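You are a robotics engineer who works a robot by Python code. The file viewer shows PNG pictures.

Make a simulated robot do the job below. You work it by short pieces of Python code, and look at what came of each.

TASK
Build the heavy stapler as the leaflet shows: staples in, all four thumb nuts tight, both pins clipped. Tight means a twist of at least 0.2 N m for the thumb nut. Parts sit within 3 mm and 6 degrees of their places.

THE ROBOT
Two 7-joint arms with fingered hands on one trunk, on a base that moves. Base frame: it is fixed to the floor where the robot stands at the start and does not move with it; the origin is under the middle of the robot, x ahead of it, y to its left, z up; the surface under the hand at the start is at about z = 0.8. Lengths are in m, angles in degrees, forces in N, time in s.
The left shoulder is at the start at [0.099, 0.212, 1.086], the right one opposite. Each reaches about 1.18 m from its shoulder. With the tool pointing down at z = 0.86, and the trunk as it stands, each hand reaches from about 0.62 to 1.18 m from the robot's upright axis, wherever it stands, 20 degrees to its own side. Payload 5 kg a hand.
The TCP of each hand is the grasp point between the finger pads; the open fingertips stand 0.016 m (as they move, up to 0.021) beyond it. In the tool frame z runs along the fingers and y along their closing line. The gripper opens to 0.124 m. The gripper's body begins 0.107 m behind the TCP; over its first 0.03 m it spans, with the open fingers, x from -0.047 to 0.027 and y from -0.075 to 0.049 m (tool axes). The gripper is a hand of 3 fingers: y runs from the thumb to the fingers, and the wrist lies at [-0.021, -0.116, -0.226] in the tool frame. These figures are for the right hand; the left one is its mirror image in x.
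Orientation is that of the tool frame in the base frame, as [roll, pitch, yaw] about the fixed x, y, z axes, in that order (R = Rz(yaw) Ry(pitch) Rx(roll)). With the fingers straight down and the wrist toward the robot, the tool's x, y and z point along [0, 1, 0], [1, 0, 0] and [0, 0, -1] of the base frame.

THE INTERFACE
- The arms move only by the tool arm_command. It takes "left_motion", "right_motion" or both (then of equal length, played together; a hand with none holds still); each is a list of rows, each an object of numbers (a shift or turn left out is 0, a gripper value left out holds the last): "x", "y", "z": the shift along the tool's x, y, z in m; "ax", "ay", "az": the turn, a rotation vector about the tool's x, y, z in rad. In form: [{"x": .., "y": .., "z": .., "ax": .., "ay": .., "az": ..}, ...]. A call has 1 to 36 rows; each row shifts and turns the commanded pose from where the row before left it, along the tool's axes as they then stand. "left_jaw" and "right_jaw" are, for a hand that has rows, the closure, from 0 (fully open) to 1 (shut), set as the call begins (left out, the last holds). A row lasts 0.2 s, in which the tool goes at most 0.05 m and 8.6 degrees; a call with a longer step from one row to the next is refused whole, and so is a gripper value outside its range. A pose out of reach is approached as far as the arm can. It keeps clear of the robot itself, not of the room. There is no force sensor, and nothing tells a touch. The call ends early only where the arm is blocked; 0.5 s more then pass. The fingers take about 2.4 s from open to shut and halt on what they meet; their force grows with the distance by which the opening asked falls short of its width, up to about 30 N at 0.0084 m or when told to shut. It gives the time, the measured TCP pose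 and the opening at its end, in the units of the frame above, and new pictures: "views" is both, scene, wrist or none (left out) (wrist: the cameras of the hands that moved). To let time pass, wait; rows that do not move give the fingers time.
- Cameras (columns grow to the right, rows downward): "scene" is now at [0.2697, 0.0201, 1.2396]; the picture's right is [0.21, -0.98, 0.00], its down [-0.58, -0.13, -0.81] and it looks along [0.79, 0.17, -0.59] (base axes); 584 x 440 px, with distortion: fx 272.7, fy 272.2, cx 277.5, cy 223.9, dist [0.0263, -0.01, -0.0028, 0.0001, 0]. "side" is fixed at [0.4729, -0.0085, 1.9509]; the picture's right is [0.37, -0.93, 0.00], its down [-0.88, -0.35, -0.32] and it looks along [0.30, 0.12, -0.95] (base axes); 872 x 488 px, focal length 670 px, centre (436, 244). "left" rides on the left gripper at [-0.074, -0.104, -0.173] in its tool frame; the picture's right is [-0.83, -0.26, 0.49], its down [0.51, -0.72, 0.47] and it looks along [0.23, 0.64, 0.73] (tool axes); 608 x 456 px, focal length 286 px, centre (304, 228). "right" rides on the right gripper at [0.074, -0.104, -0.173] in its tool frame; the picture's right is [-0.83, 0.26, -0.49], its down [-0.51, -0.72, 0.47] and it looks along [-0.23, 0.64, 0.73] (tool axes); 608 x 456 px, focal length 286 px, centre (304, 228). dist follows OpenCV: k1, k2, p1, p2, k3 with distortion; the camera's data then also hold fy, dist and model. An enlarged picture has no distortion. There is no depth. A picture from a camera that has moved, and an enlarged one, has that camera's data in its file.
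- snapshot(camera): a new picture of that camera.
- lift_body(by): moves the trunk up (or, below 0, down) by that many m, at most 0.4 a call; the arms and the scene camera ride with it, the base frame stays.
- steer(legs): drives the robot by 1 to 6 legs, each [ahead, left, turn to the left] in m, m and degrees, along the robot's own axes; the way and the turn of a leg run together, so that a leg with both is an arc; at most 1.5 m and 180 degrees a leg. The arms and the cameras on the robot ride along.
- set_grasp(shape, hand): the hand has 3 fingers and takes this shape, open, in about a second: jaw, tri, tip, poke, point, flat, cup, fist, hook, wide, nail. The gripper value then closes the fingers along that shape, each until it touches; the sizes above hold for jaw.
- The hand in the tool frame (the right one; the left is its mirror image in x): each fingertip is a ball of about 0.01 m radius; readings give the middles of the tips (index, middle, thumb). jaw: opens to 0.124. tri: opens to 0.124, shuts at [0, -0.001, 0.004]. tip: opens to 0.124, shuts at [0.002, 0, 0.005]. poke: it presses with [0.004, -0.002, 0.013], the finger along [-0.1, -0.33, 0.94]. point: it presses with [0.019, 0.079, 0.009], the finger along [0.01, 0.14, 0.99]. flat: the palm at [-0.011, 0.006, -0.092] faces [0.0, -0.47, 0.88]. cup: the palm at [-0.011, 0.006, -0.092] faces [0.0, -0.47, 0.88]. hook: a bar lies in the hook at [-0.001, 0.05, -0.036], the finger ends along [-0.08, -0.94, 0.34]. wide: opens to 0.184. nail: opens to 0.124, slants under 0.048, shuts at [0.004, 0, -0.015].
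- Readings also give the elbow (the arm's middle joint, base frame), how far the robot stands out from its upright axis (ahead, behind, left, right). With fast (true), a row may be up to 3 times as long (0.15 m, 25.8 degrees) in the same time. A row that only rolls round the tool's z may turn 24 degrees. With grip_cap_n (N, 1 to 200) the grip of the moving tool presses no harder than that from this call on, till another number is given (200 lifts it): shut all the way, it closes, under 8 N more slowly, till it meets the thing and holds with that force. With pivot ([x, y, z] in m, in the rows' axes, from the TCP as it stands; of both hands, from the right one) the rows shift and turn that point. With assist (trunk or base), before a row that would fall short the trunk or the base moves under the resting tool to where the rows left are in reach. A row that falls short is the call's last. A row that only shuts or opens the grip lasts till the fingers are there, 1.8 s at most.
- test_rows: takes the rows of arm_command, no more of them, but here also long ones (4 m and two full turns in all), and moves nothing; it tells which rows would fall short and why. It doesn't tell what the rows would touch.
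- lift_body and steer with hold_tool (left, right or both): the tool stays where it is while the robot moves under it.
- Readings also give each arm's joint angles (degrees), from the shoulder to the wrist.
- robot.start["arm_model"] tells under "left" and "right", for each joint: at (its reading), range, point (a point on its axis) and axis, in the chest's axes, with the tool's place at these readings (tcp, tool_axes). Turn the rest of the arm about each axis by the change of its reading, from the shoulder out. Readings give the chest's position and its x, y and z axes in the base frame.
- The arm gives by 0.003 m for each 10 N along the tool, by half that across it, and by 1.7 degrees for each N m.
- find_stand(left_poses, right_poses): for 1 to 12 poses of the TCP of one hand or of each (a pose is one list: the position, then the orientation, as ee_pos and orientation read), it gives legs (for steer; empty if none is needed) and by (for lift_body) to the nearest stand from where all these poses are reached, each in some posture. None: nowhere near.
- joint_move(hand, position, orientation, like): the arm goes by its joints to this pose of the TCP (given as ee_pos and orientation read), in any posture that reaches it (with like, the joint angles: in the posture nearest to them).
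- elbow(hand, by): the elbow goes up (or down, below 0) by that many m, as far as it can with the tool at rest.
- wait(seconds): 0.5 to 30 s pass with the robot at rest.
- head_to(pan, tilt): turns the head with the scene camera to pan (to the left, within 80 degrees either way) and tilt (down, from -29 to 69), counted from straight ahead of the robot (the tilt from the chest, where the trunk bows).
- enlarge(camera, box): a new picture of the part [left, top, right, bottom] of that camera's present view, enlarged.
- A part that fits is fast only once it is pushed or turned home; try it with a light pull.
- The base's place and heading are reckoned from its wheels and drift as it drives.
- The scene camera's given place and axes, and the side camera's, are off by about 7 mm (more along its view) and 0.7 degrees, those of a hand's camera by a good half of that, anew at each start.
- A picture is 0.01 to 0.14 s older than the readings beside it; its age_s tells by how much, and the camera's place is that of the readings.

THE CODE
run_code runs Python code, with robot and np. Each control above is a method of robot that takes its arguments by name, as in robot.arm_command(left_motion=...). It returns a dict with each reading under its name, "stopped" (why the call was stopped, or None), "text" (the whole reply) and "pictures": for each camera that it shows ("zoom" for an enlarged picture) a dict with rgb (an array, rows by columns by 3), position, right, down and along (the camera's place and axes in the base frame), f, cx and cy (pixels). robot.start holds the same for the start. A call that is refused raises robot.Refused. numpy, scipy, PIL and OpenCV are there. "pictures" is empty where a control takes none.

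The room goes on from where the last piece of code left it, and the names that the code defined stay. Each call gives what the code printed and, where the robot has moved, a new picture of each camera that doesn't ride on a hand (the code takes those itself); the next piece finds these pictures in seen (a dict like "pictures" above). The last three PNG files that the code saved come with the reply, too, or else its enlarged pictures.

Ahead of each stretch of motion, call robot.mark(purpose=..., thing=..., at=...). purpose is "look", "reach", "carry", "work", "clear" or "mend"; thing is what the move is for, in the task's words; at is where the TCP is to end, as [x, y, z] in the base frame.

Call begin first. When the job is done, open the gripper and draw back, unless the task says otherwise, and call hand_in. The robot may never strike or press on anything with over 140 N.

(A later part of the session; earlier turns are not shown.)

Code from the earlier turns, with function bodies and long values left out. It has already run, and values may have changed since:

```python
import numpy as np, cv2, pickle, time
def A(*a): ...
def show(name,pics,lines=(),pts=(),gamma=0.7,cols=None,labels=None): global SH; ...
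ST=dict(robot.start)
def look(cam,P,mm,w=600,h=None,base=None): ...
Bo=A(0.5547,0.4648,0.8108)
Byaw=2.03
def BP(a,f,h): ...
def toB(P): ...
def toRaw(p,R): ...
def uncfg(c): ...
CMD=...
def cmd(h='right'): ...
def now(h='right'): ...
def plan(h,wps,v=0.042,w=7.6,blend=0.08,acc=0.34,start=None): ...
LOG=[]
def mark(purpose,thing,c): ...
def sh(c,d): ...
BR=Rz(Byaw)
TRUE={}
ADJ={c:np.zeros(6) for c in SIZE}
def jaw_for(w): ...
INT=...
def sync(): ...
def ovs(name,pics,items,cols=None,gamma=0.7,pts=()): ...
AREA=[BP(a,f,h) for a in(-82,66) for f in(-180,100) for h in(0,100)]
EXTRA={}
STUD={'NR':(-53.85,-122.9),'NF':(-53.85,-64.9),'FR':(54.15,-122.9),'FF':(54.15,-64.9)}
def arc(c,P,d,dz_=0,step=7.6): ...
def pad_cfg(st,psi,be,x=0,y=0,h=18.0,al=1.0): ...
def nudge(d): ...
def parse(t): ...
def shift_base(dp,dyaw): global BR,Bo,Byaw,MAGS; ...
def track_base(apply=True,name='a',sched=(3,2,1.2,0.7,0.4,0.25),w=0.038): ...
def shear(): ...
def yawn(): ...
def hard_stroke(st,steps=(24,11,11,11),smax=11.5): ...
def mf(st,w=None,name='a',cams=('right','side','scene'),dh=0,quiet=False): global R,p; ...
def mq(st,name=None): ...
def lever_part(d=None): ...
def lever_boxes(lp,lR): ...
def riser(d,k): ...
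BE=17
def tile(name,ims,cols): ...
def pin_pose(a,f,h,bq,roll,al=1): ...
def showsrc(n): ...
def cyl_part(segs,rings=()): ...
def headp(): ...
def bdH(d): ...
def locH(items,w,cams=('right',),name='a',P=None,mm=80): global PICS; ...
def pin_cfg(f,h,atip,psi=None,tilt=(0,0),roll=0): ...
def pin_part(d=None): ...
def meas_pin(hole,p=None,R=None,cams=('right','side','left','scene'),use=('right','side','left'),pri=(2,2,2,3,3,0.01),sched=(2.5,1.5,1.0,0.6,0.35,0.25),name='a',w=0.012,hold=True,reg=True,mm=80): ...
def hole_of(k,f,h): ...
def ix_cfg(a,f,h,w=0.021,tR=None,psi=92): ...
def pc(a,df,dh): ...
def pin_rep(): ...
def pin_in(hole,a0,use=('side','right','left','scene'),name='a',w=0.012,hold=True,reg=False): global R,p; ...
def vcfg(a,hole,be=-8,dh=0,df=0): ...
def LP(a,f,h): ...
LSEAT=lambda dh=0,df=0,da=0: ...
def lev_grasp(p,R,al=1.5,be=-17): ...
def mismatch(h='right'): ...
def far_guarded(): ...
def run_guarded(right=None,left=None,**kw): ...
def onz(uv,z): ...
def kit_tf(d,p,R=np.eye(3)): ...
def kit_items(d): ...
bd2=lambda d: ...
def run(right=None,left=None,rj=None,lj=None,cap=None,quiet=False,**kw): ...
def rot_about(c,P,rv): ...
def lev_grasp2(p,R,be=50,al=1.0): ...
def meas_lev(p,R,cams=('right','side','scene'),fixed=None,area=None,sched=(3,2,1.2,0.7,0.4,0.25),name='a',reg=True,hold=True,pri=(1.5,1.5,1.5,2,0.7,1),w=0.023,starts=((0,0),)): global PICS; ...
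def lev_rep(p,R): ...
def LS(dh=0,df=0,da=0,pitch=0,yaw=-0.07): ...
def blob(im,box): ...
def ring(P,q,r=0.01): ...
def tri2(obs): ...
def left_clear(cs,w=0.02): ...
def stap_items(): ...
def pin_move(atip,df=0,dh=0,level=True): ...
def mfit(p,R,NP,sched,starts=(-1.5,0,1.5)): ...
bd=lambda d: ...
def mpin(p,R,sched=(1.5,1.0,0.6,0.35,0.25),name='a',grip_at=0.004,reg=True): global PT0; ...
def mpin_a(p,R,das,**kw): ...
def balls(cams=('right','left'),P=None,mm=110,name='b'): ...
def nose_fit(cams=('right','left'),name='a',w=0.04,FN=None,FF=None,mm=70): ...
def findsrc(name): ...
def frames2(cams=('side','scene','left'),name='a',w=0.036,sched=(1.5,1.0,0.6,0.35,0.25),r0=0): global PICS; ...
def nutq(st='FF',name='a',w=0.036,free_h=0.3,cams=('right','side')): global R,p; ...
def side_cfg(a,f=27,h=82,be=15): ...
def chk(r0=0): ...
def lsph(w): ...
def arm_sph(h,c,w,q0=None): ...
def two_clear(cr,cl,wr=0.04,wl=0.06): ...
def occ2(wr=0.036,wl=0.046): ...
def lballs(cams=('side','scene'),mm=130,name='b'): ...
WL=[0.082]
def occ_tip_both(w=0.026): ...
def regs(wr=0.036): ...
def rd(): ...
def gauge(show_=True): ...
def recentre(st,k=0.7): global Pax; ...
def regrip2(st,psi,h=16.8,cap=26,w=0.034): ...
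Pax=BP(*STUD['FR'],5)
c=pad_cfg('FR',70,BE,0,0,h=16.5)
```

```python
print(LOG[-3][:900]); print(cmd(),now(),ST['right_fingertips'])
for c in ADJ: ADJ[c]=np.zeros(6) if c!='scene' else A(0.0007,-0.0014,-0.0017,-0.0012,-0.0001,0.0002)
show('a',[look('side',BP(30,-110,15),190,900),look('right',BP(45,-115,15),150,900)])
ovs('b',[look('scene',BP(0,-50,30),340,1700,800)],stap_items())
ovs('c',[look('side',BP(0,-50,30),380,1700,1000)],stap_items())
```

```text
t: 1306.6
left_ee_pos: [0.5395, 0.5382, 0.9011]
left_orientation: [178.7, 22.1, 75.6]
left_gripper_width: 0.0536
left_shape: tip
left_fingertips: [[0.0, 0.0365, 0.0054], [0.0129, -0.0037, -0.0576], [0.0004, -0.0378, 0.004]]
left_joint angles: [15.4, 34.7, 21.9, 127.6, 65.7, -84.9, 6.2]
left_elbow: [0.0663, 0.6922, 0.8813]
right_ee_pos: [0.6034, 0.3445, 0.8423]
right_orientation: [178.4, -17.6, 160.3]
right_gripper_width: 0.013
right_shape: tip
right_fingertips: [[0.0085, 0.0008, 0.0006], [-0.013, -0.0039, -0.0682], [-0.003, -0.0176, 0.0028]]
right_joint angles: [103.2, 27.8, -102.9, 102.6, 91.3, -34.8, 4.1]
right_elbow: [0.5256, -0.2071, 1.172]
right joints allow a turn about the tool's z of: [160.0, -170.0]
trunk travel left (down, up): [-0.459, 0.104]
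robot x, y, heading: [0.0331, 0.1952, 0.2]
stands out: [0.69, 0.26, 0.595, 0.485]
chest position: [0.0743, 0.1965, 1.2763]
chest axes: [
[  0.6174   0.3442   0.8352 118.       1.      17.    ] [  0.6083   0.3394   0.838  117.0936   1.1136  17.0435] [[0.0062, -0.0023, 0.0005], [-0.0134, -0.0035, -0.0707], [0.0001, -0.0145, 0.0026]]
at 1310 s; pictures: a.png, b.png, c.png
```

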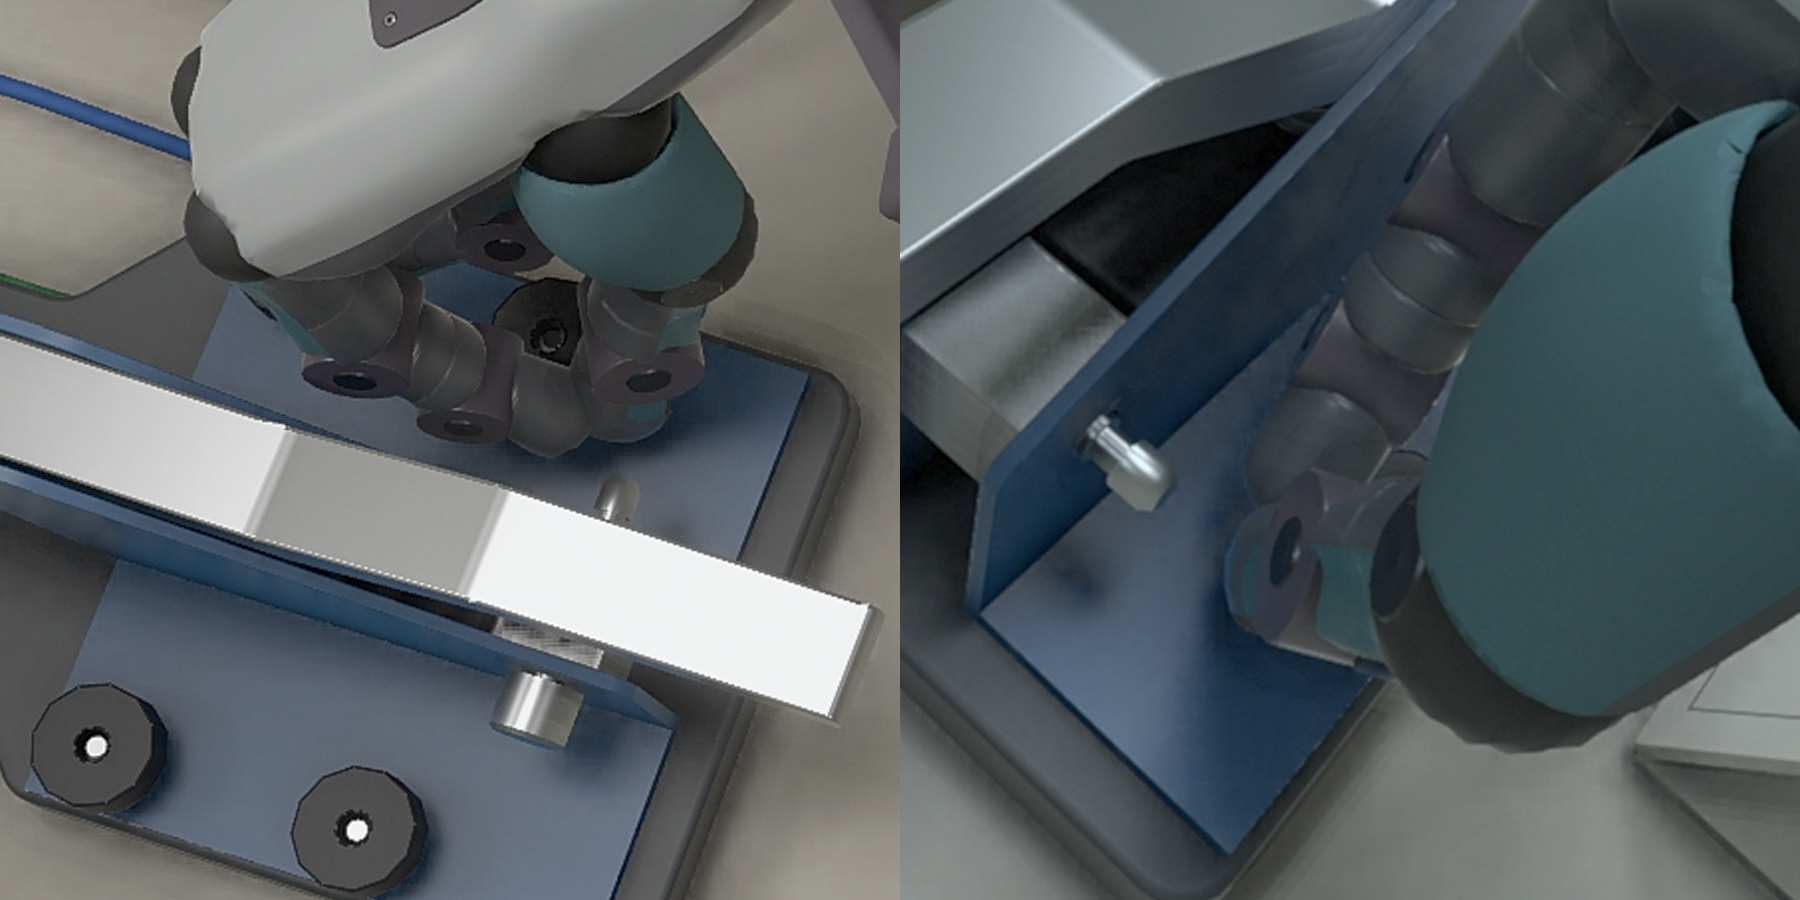

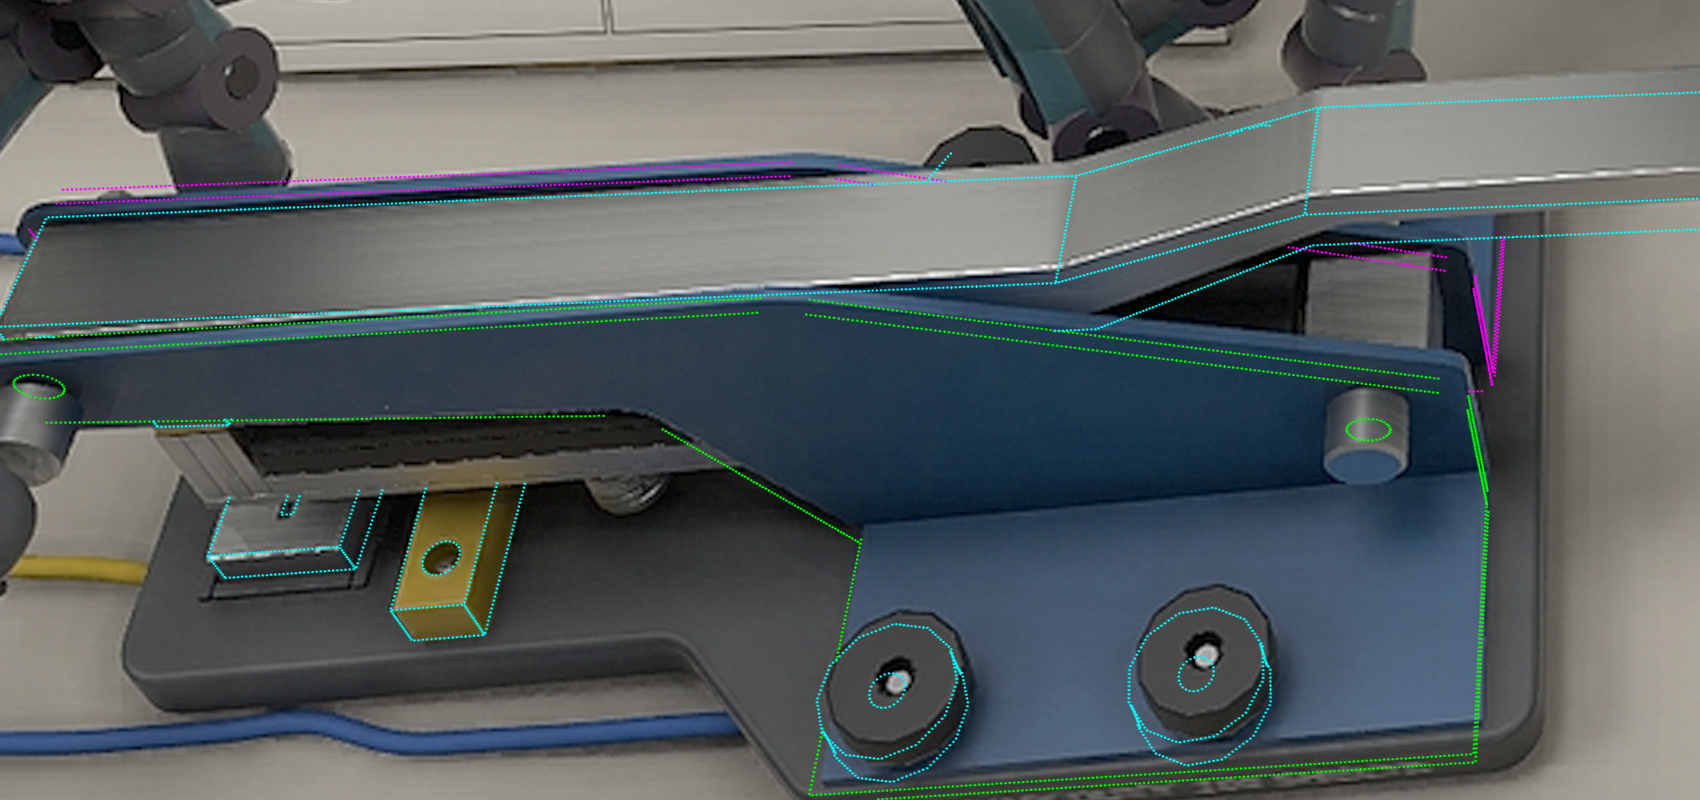

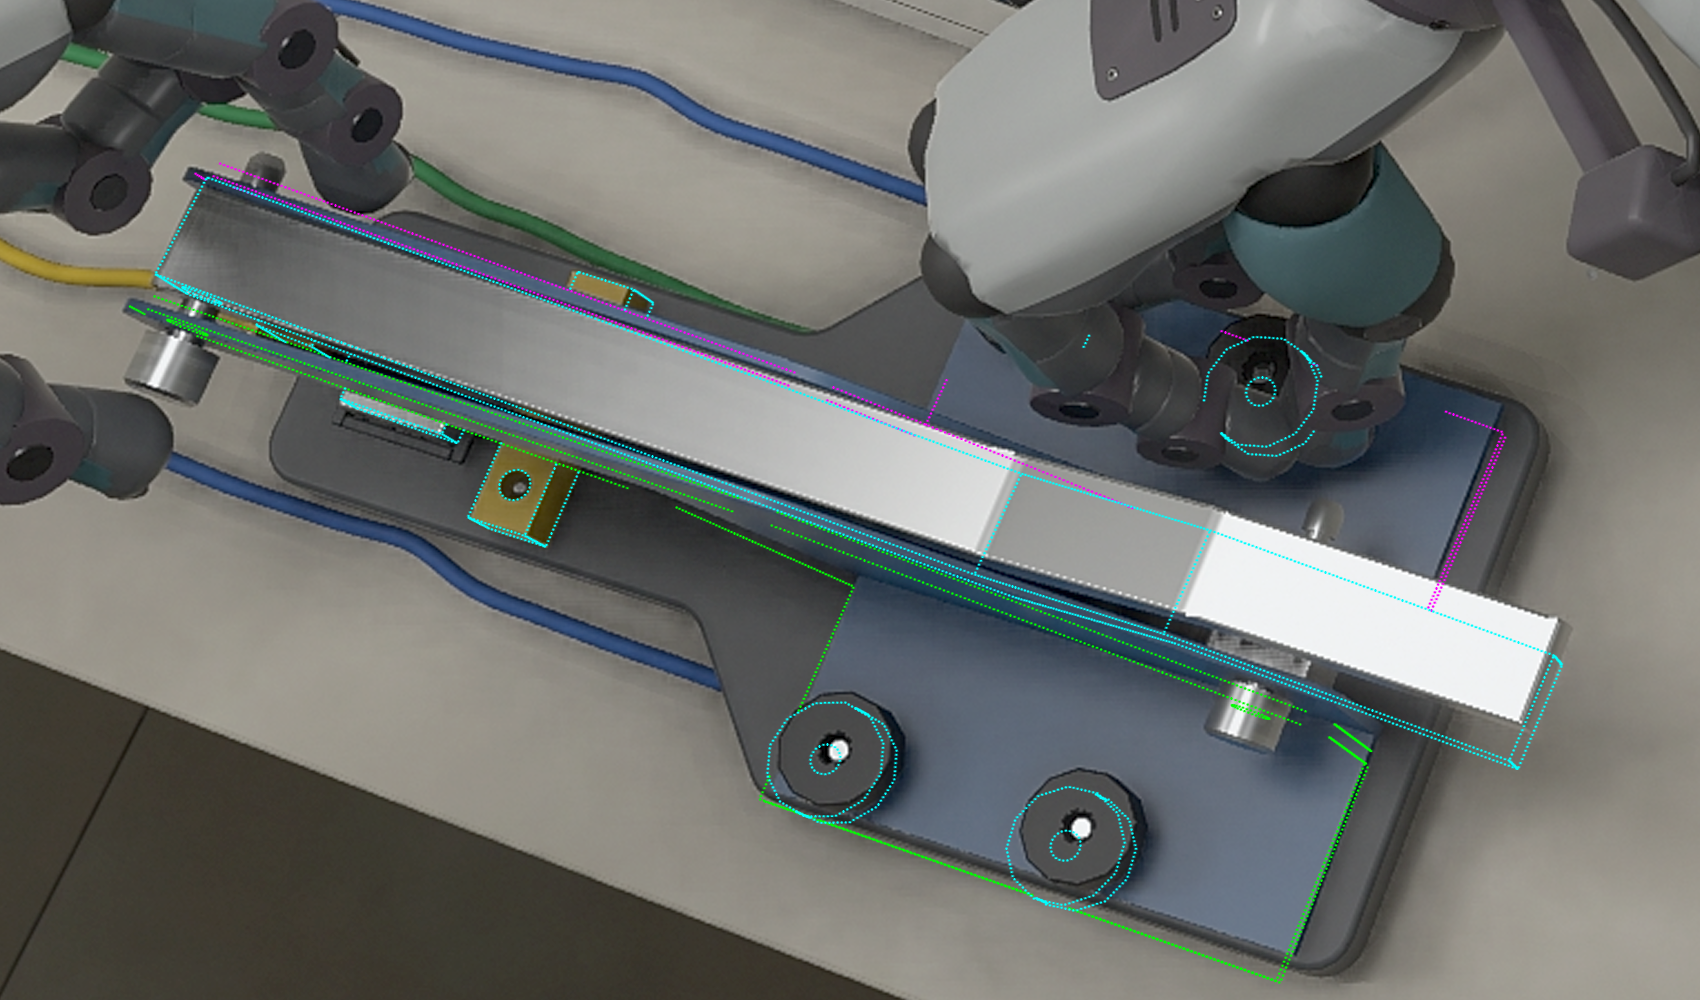

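```python
mark('mend','thumb nut',cmd())
c=sh(cmd(),BR@A(0.001,0,0.001)); run(right=[c]*3,rj=jaw_for(0.037),cap=8)
print(findsrc('track_base'))
TRUE['right']=uncfg(cmd()); TRUE['left']=uncfg(cmd('left'))
show('a',[look('side',BP(30,-110,15),190,900),look('right',BP(45,-115,15),150,900)])
```

```text
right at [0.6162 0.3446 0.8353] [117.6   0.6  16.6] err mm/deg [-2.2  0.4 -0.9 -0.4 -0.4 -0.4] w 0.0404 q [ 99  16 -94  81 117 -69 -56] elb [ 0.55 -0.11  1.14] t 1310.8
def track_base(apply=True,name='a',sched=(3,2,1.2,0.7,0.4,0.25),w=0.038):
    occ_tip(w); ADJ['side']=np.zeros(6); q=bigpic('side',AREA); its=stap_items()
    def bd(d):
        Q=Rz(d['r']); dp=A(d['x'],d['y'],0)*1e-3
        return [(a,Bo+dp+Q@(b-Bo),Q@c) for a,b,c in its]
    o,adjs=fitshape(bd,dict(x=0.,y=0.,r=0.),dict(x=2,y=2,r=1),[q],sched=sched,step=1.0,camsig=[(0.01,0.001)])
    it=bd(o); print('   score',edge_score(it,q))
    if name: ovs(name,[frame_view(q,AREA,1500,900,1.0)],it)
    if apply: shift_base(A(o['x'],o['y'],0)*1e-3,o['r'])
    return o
at 1311 s; pictures: scene, side, a.png
```

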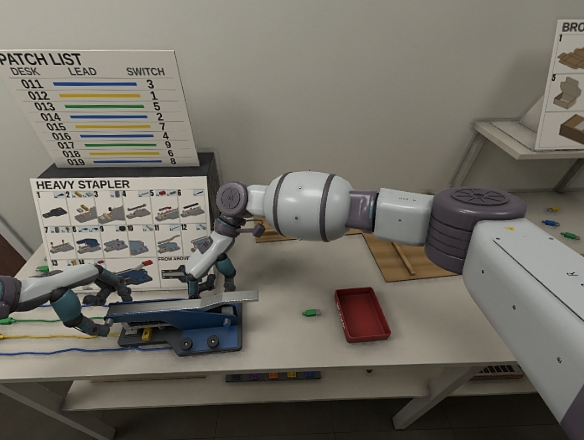

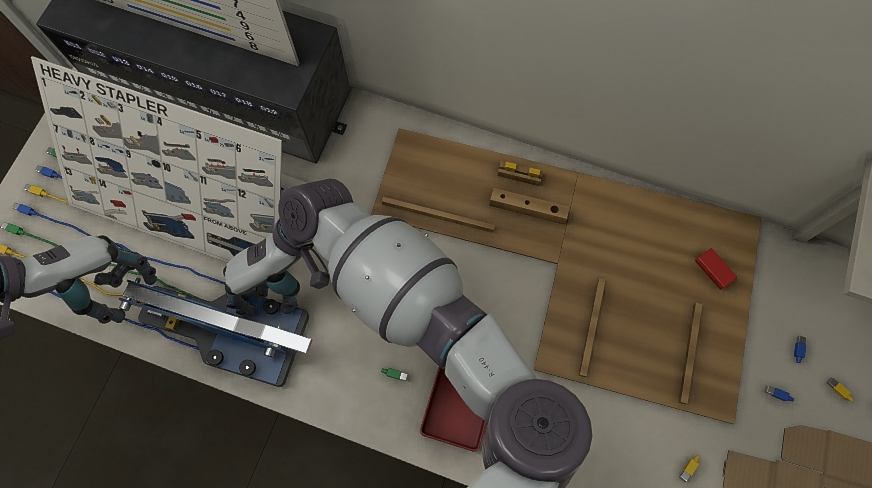

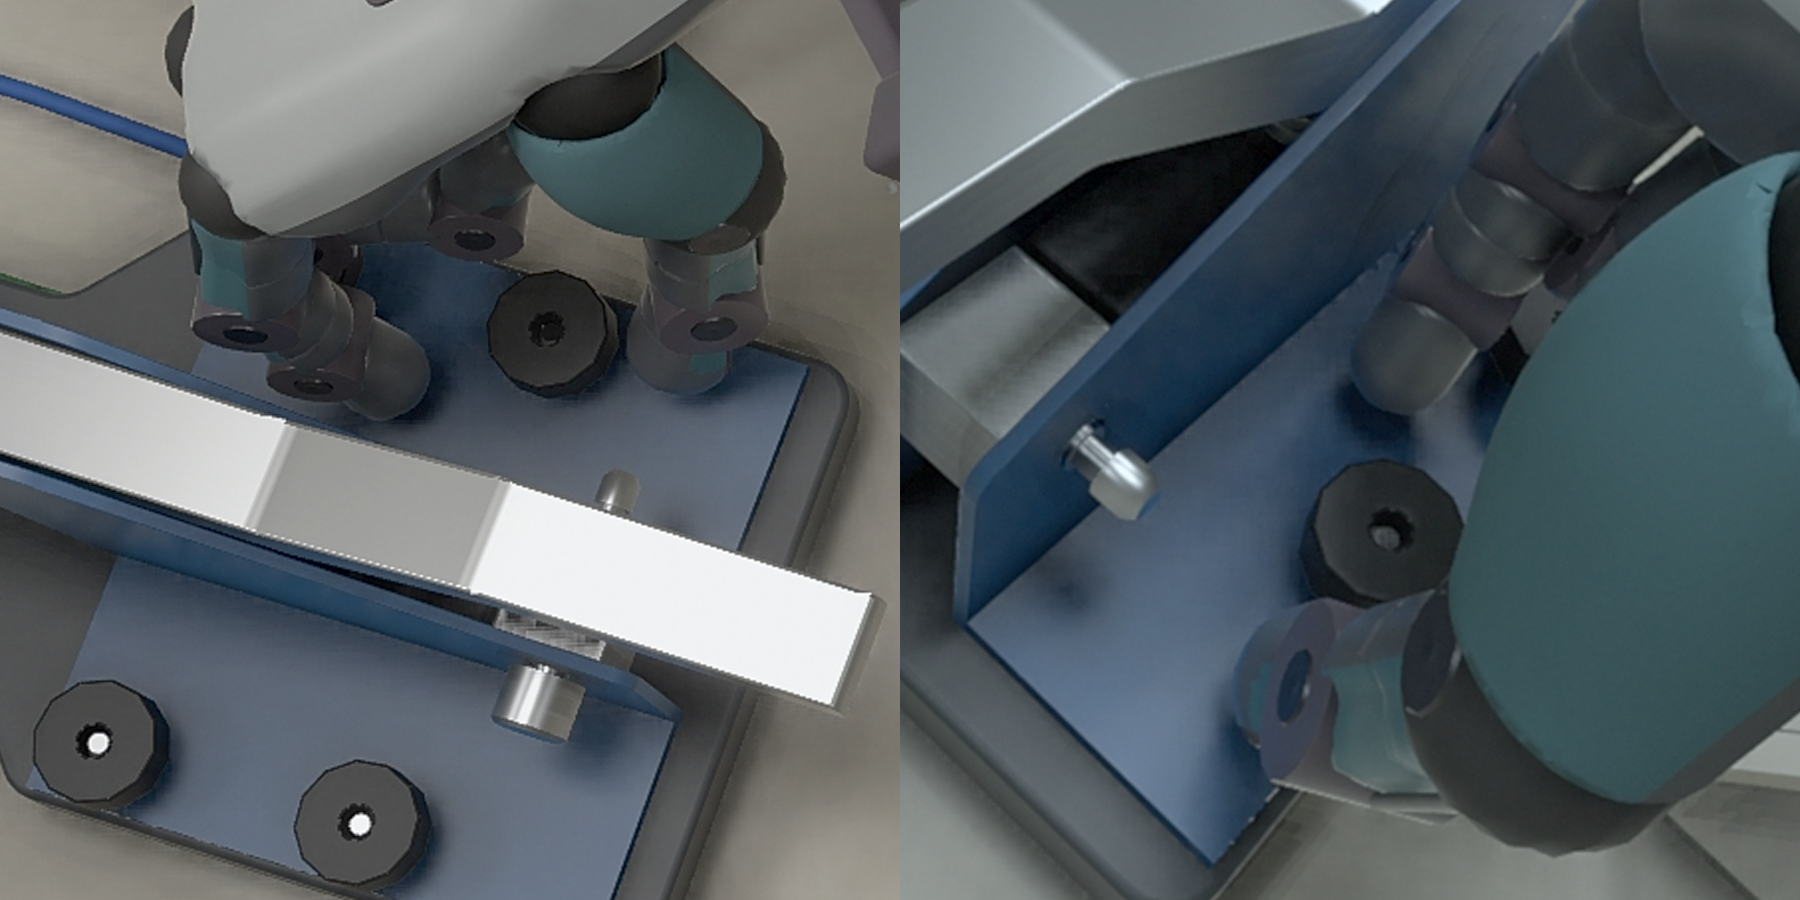

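```python
print(findsrc('shift_base')); Bo_old=Bo.copy(); BR_old=BR.copy()
shift_base(BR@A(0.0008,0,0),2.2)
o=track_base(apply=True,name=None,sched=(4,3,2,1.2,0.7,0.4,0.25)); o=track_base(apply=True,name='a')
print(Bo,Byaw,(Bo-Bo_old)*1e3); print({k:np.round(toB(v[0]),1) for k,v in EXTRA.items()})
```

```text
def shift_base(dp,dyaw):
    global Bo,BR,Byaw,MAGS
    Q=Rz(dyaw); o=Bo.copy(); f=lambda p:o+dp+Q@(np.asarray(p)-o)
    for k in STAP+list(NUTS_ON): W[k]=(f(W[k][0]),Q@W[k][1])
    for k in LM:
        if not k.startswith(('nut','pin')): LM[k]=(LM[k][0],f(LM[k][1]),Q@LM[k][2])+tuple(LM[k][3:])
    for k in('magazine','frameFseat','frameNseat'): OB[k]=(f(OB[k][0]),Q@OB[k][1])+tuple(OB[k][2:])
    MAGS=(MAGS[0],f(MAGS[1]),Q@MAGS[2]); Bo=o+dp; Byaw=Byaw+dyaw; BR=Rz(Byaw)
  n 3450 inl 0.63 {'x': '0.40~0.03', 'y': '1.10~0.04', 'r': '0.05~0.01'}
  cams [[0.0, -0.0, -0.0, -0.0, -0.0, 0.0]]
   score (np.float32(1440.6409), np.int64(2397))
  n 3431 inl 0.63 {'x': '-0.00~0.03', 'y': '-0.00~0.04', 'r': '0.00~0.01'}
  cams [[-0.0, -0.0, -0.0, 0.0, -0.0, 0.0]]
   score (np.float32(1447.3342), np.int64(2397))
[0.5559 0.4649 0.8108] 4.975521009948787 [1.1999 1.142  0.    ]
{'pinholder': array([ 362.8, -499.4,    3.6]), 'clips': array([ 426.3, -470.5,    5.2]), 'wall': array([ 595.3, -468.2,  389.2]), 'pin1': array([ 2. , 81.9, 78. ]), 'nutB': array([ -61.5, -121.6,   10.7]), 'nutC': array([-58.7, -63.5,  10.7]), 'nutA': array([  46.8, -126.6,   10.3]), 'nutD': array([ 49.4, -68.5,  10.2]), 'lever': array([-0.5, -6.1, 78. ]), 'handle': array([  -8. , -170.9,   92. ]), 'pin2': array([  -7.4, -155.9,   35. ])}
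at 1311 s; pictures: a.png
```

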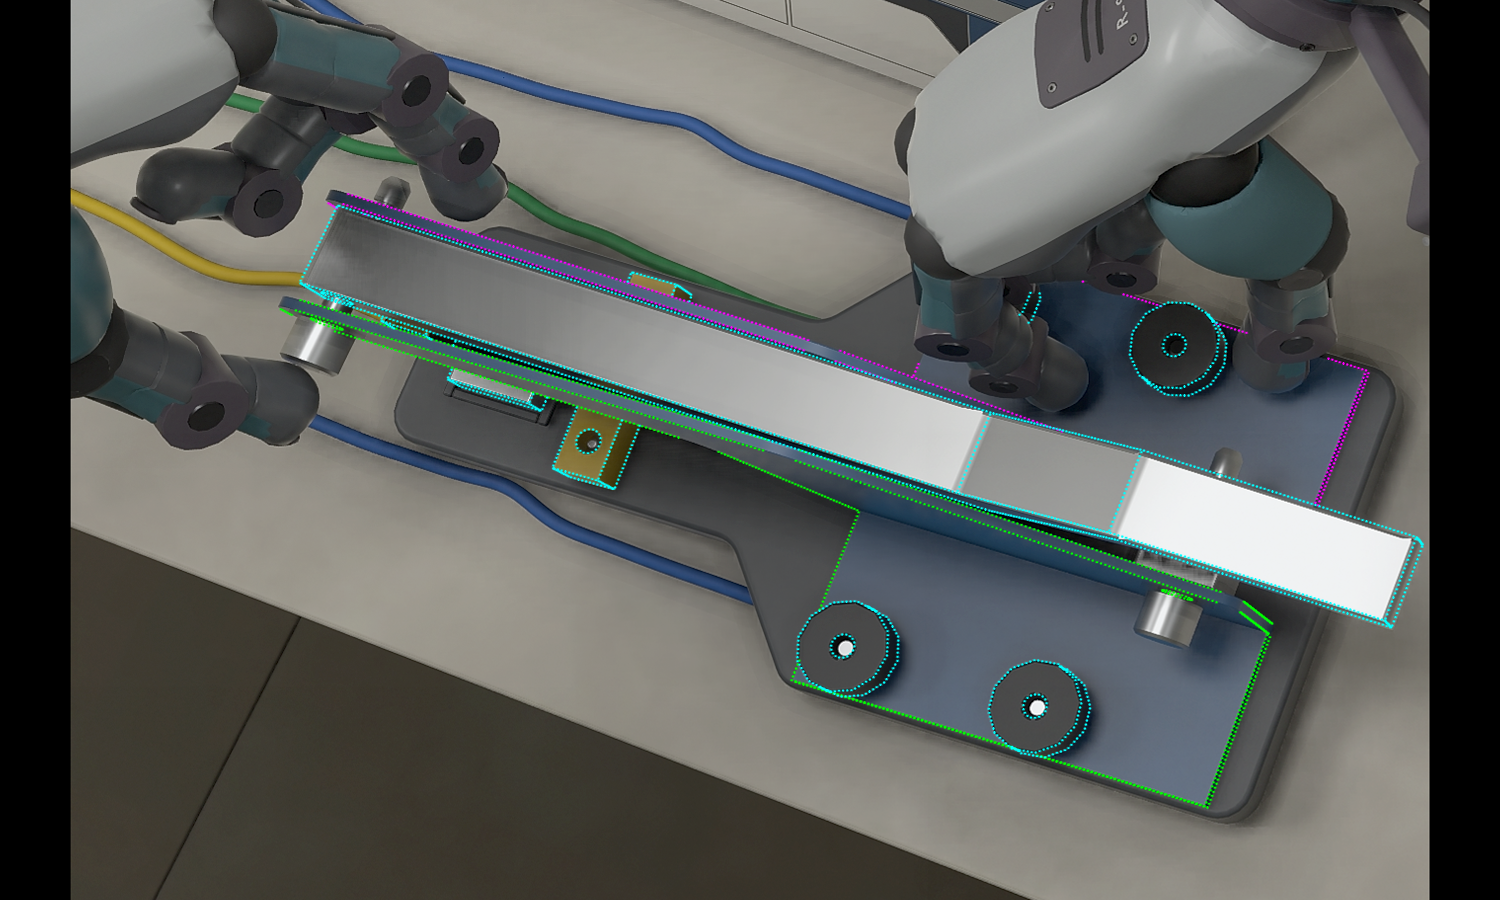

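```python
def upd_extra():
    EXTRA['pin1']=(BP(0,83,78),BR,A(0.030,0.008,0.008)); EXTRA['pin2']=(BP(0,-155,35),BR,A(0.0285,0.0045,0.0045)); EXTRA['pin2h']=(BP(-22,-155,35),BR,A(0.008,0.0075,0.0075))
    EXTRA['lever']=(BP(1,-5,78),BR,A(0.012,0.097,0.0085)); EXTRA['handle']=(BP(0,-170,92),BR,A(0.012,0.062,0.014))
    for k,s in(('nutA','FR'),('nutD','FF'),('nutB','NR'),('nutC','NF')): EXTRA[k]=(BP(*STUD[s],10.5),BR,A(0.0125,0.0125,0.007))
upd_extra(); print(np.round(toB(np.array(AREA)[0])),len(AREA))
regs(0.04); g,q=gauge(); frames2(cams=('side','scene','left','right'),name='a',w=0.04); lballs(mm=110)
show('c',[look('side',BP(0,83,78),70,900),look('side',BP(0,-155,35),70,900)])
```

```text
[ -92. -176.    0.] 8
   reg  right 1046/1482 side 1432/2397 scene 1296/2160 left 1074/1910
   true-cmd R [ 0.44  1.27  1.59 -0.16 -0.54  0.06] L [-0.64  1.11  0.37 -0.2  -0.03 -0.07]
   gauge near-inner/far-outer: nose -12.64 18.14 | mid -12.61 17.25 | back -12.29 16.47
   noses -12.91 15.36 width 34.26 | rear -11.67 11.76 | lever nose 3.17 [1354, 1082, 908, 908]
   L index [29.8 63.  79.2] thumb [-40.1  87.   78.2] w 0.0531
at 1311 s; pictures: a.png, b.png, c.png
```

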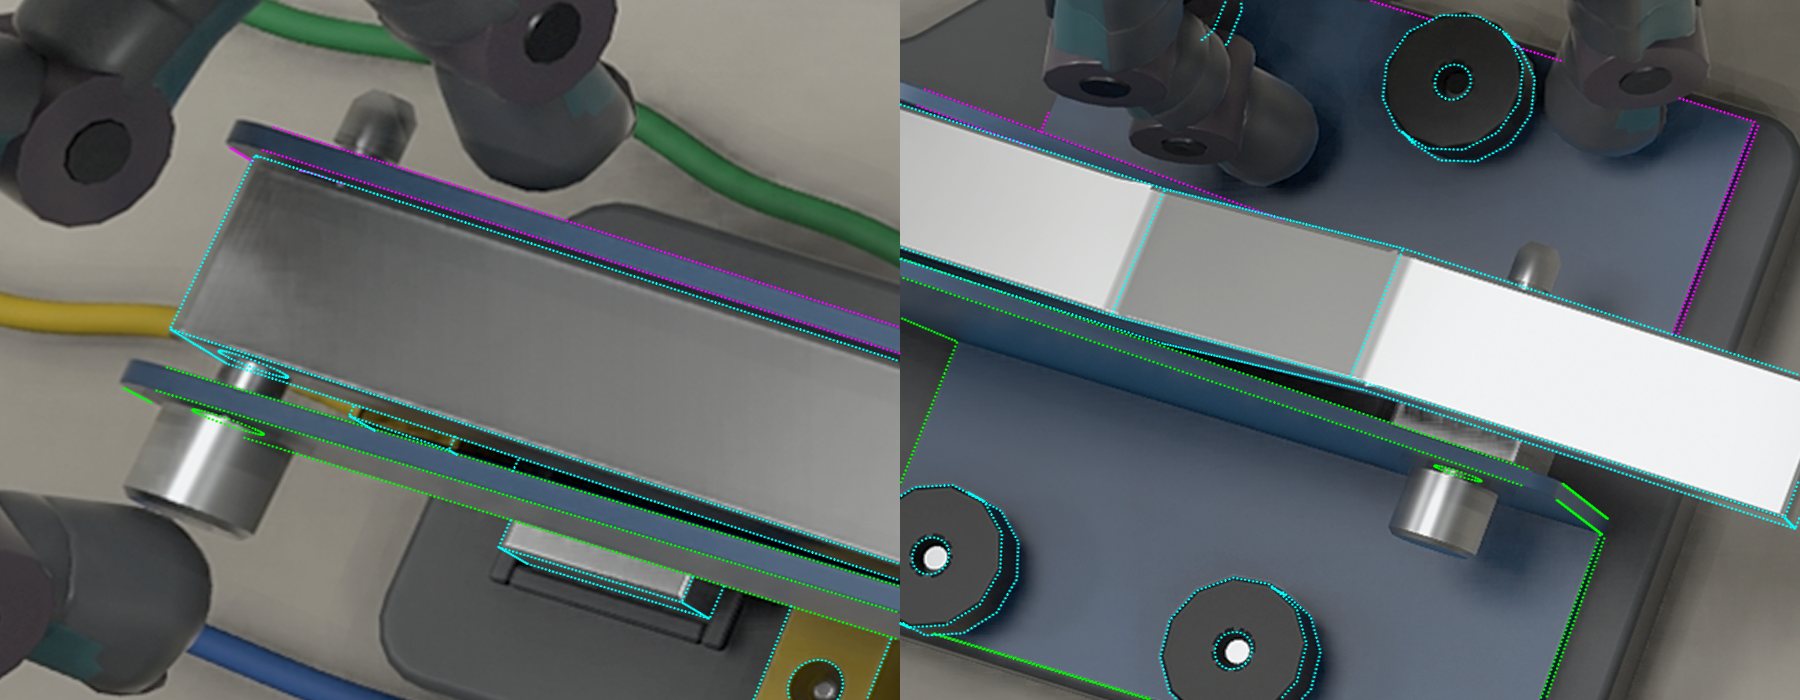

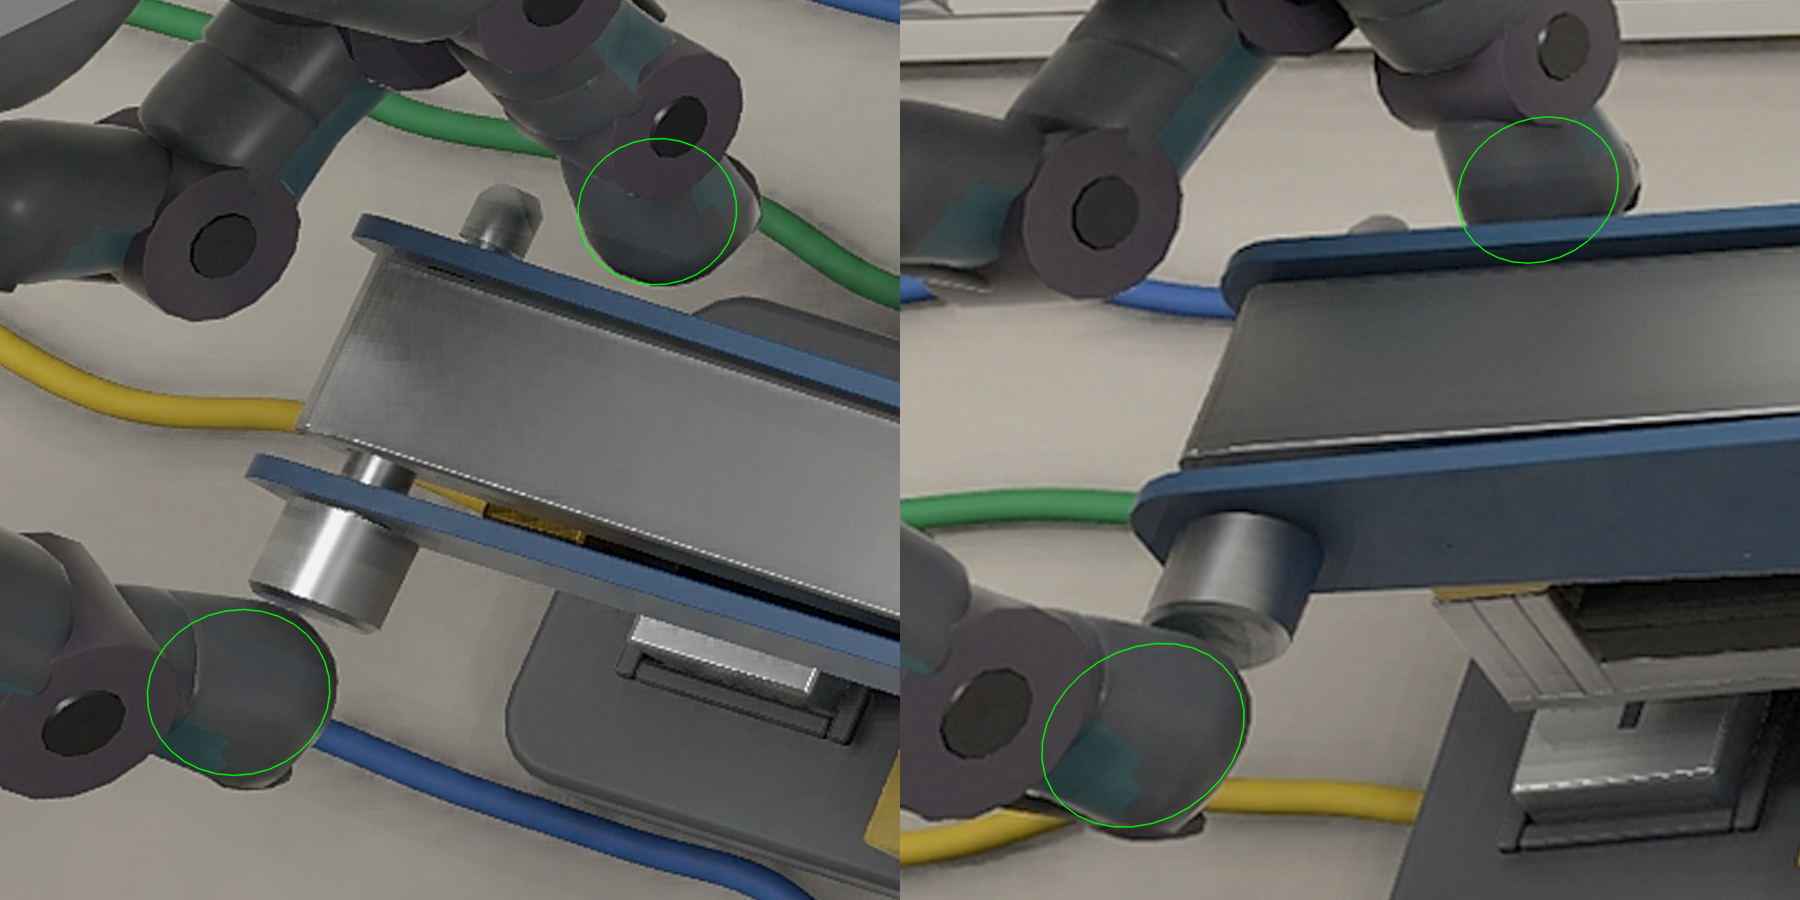

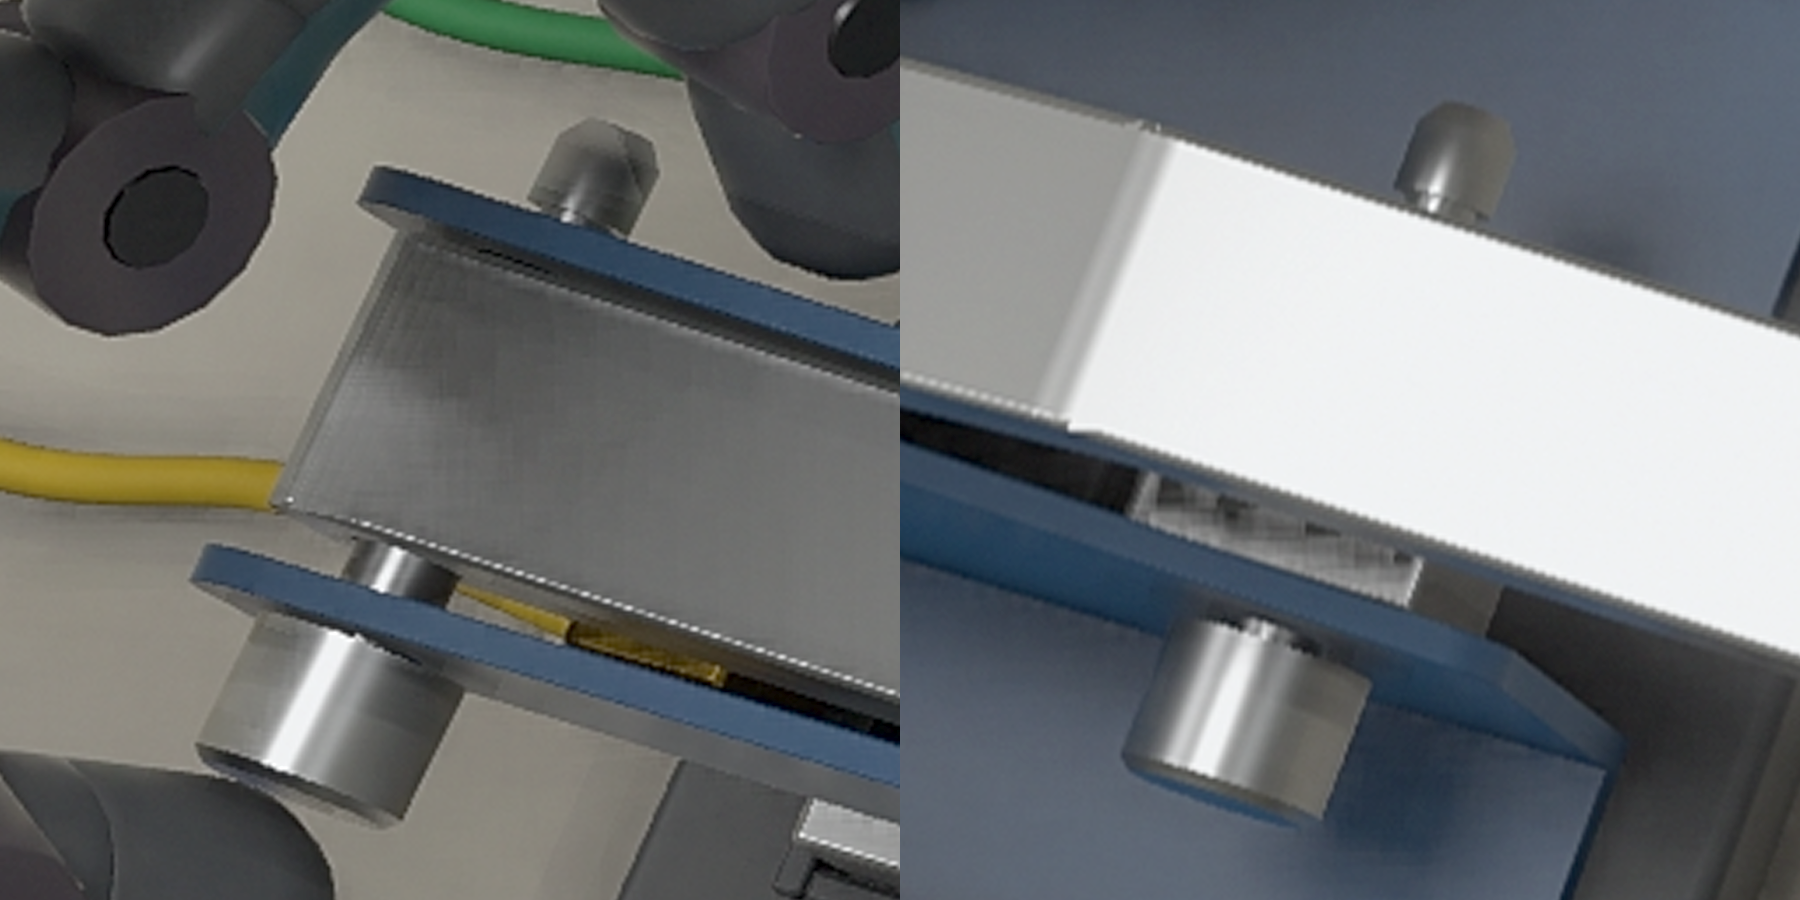

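```python
def lsync(): CMD['left']=toRaw(*TRUE['left']); INT['left']=CMD['left']
lsync(); c=sh(cmd('left'),BR@A(-0.0055,0,0.0003)); mark('mend','side frame',c)
run(left=plan('left',[c],v=0.002)+[c]); g,q=gauge(); regs(0.04); lballs(mm=110)
show('c',[look('side',BP(0,83,78),70,900),look('side',BP(0,-155,35),70,900)])
```

```text
left at [0.5404 0.5392 0.8962] [-14.    1.2 -22.1] err mm/deg [ 0.3 -2.1 -1.7 -0.   0.2 -0.1] w 0.0529 q [ 15  35  22 128  66 -85   6] elb [0.06 0.69 0.88] t 1312.0
   gauge near-inner/far-outer: nose -12.64 17.38 | mid -12.60 16.75 | back -12.28 16.15
   reg  right 930/1468 side 1458/2380 scene 1160/2158 left 1054/1927
   true-cmd R [ 0.36  1.46  2.12 -0.43 -0.44  0.2 ] L [0.23 0.71 0.63 0.07 0.01 0.19]
   L index [25.6 62.7 80.3] thumb [-45.3  87.7  79.1] w 0.0529
at 1312 s; pictures: scene, side, b.png, c.png
```

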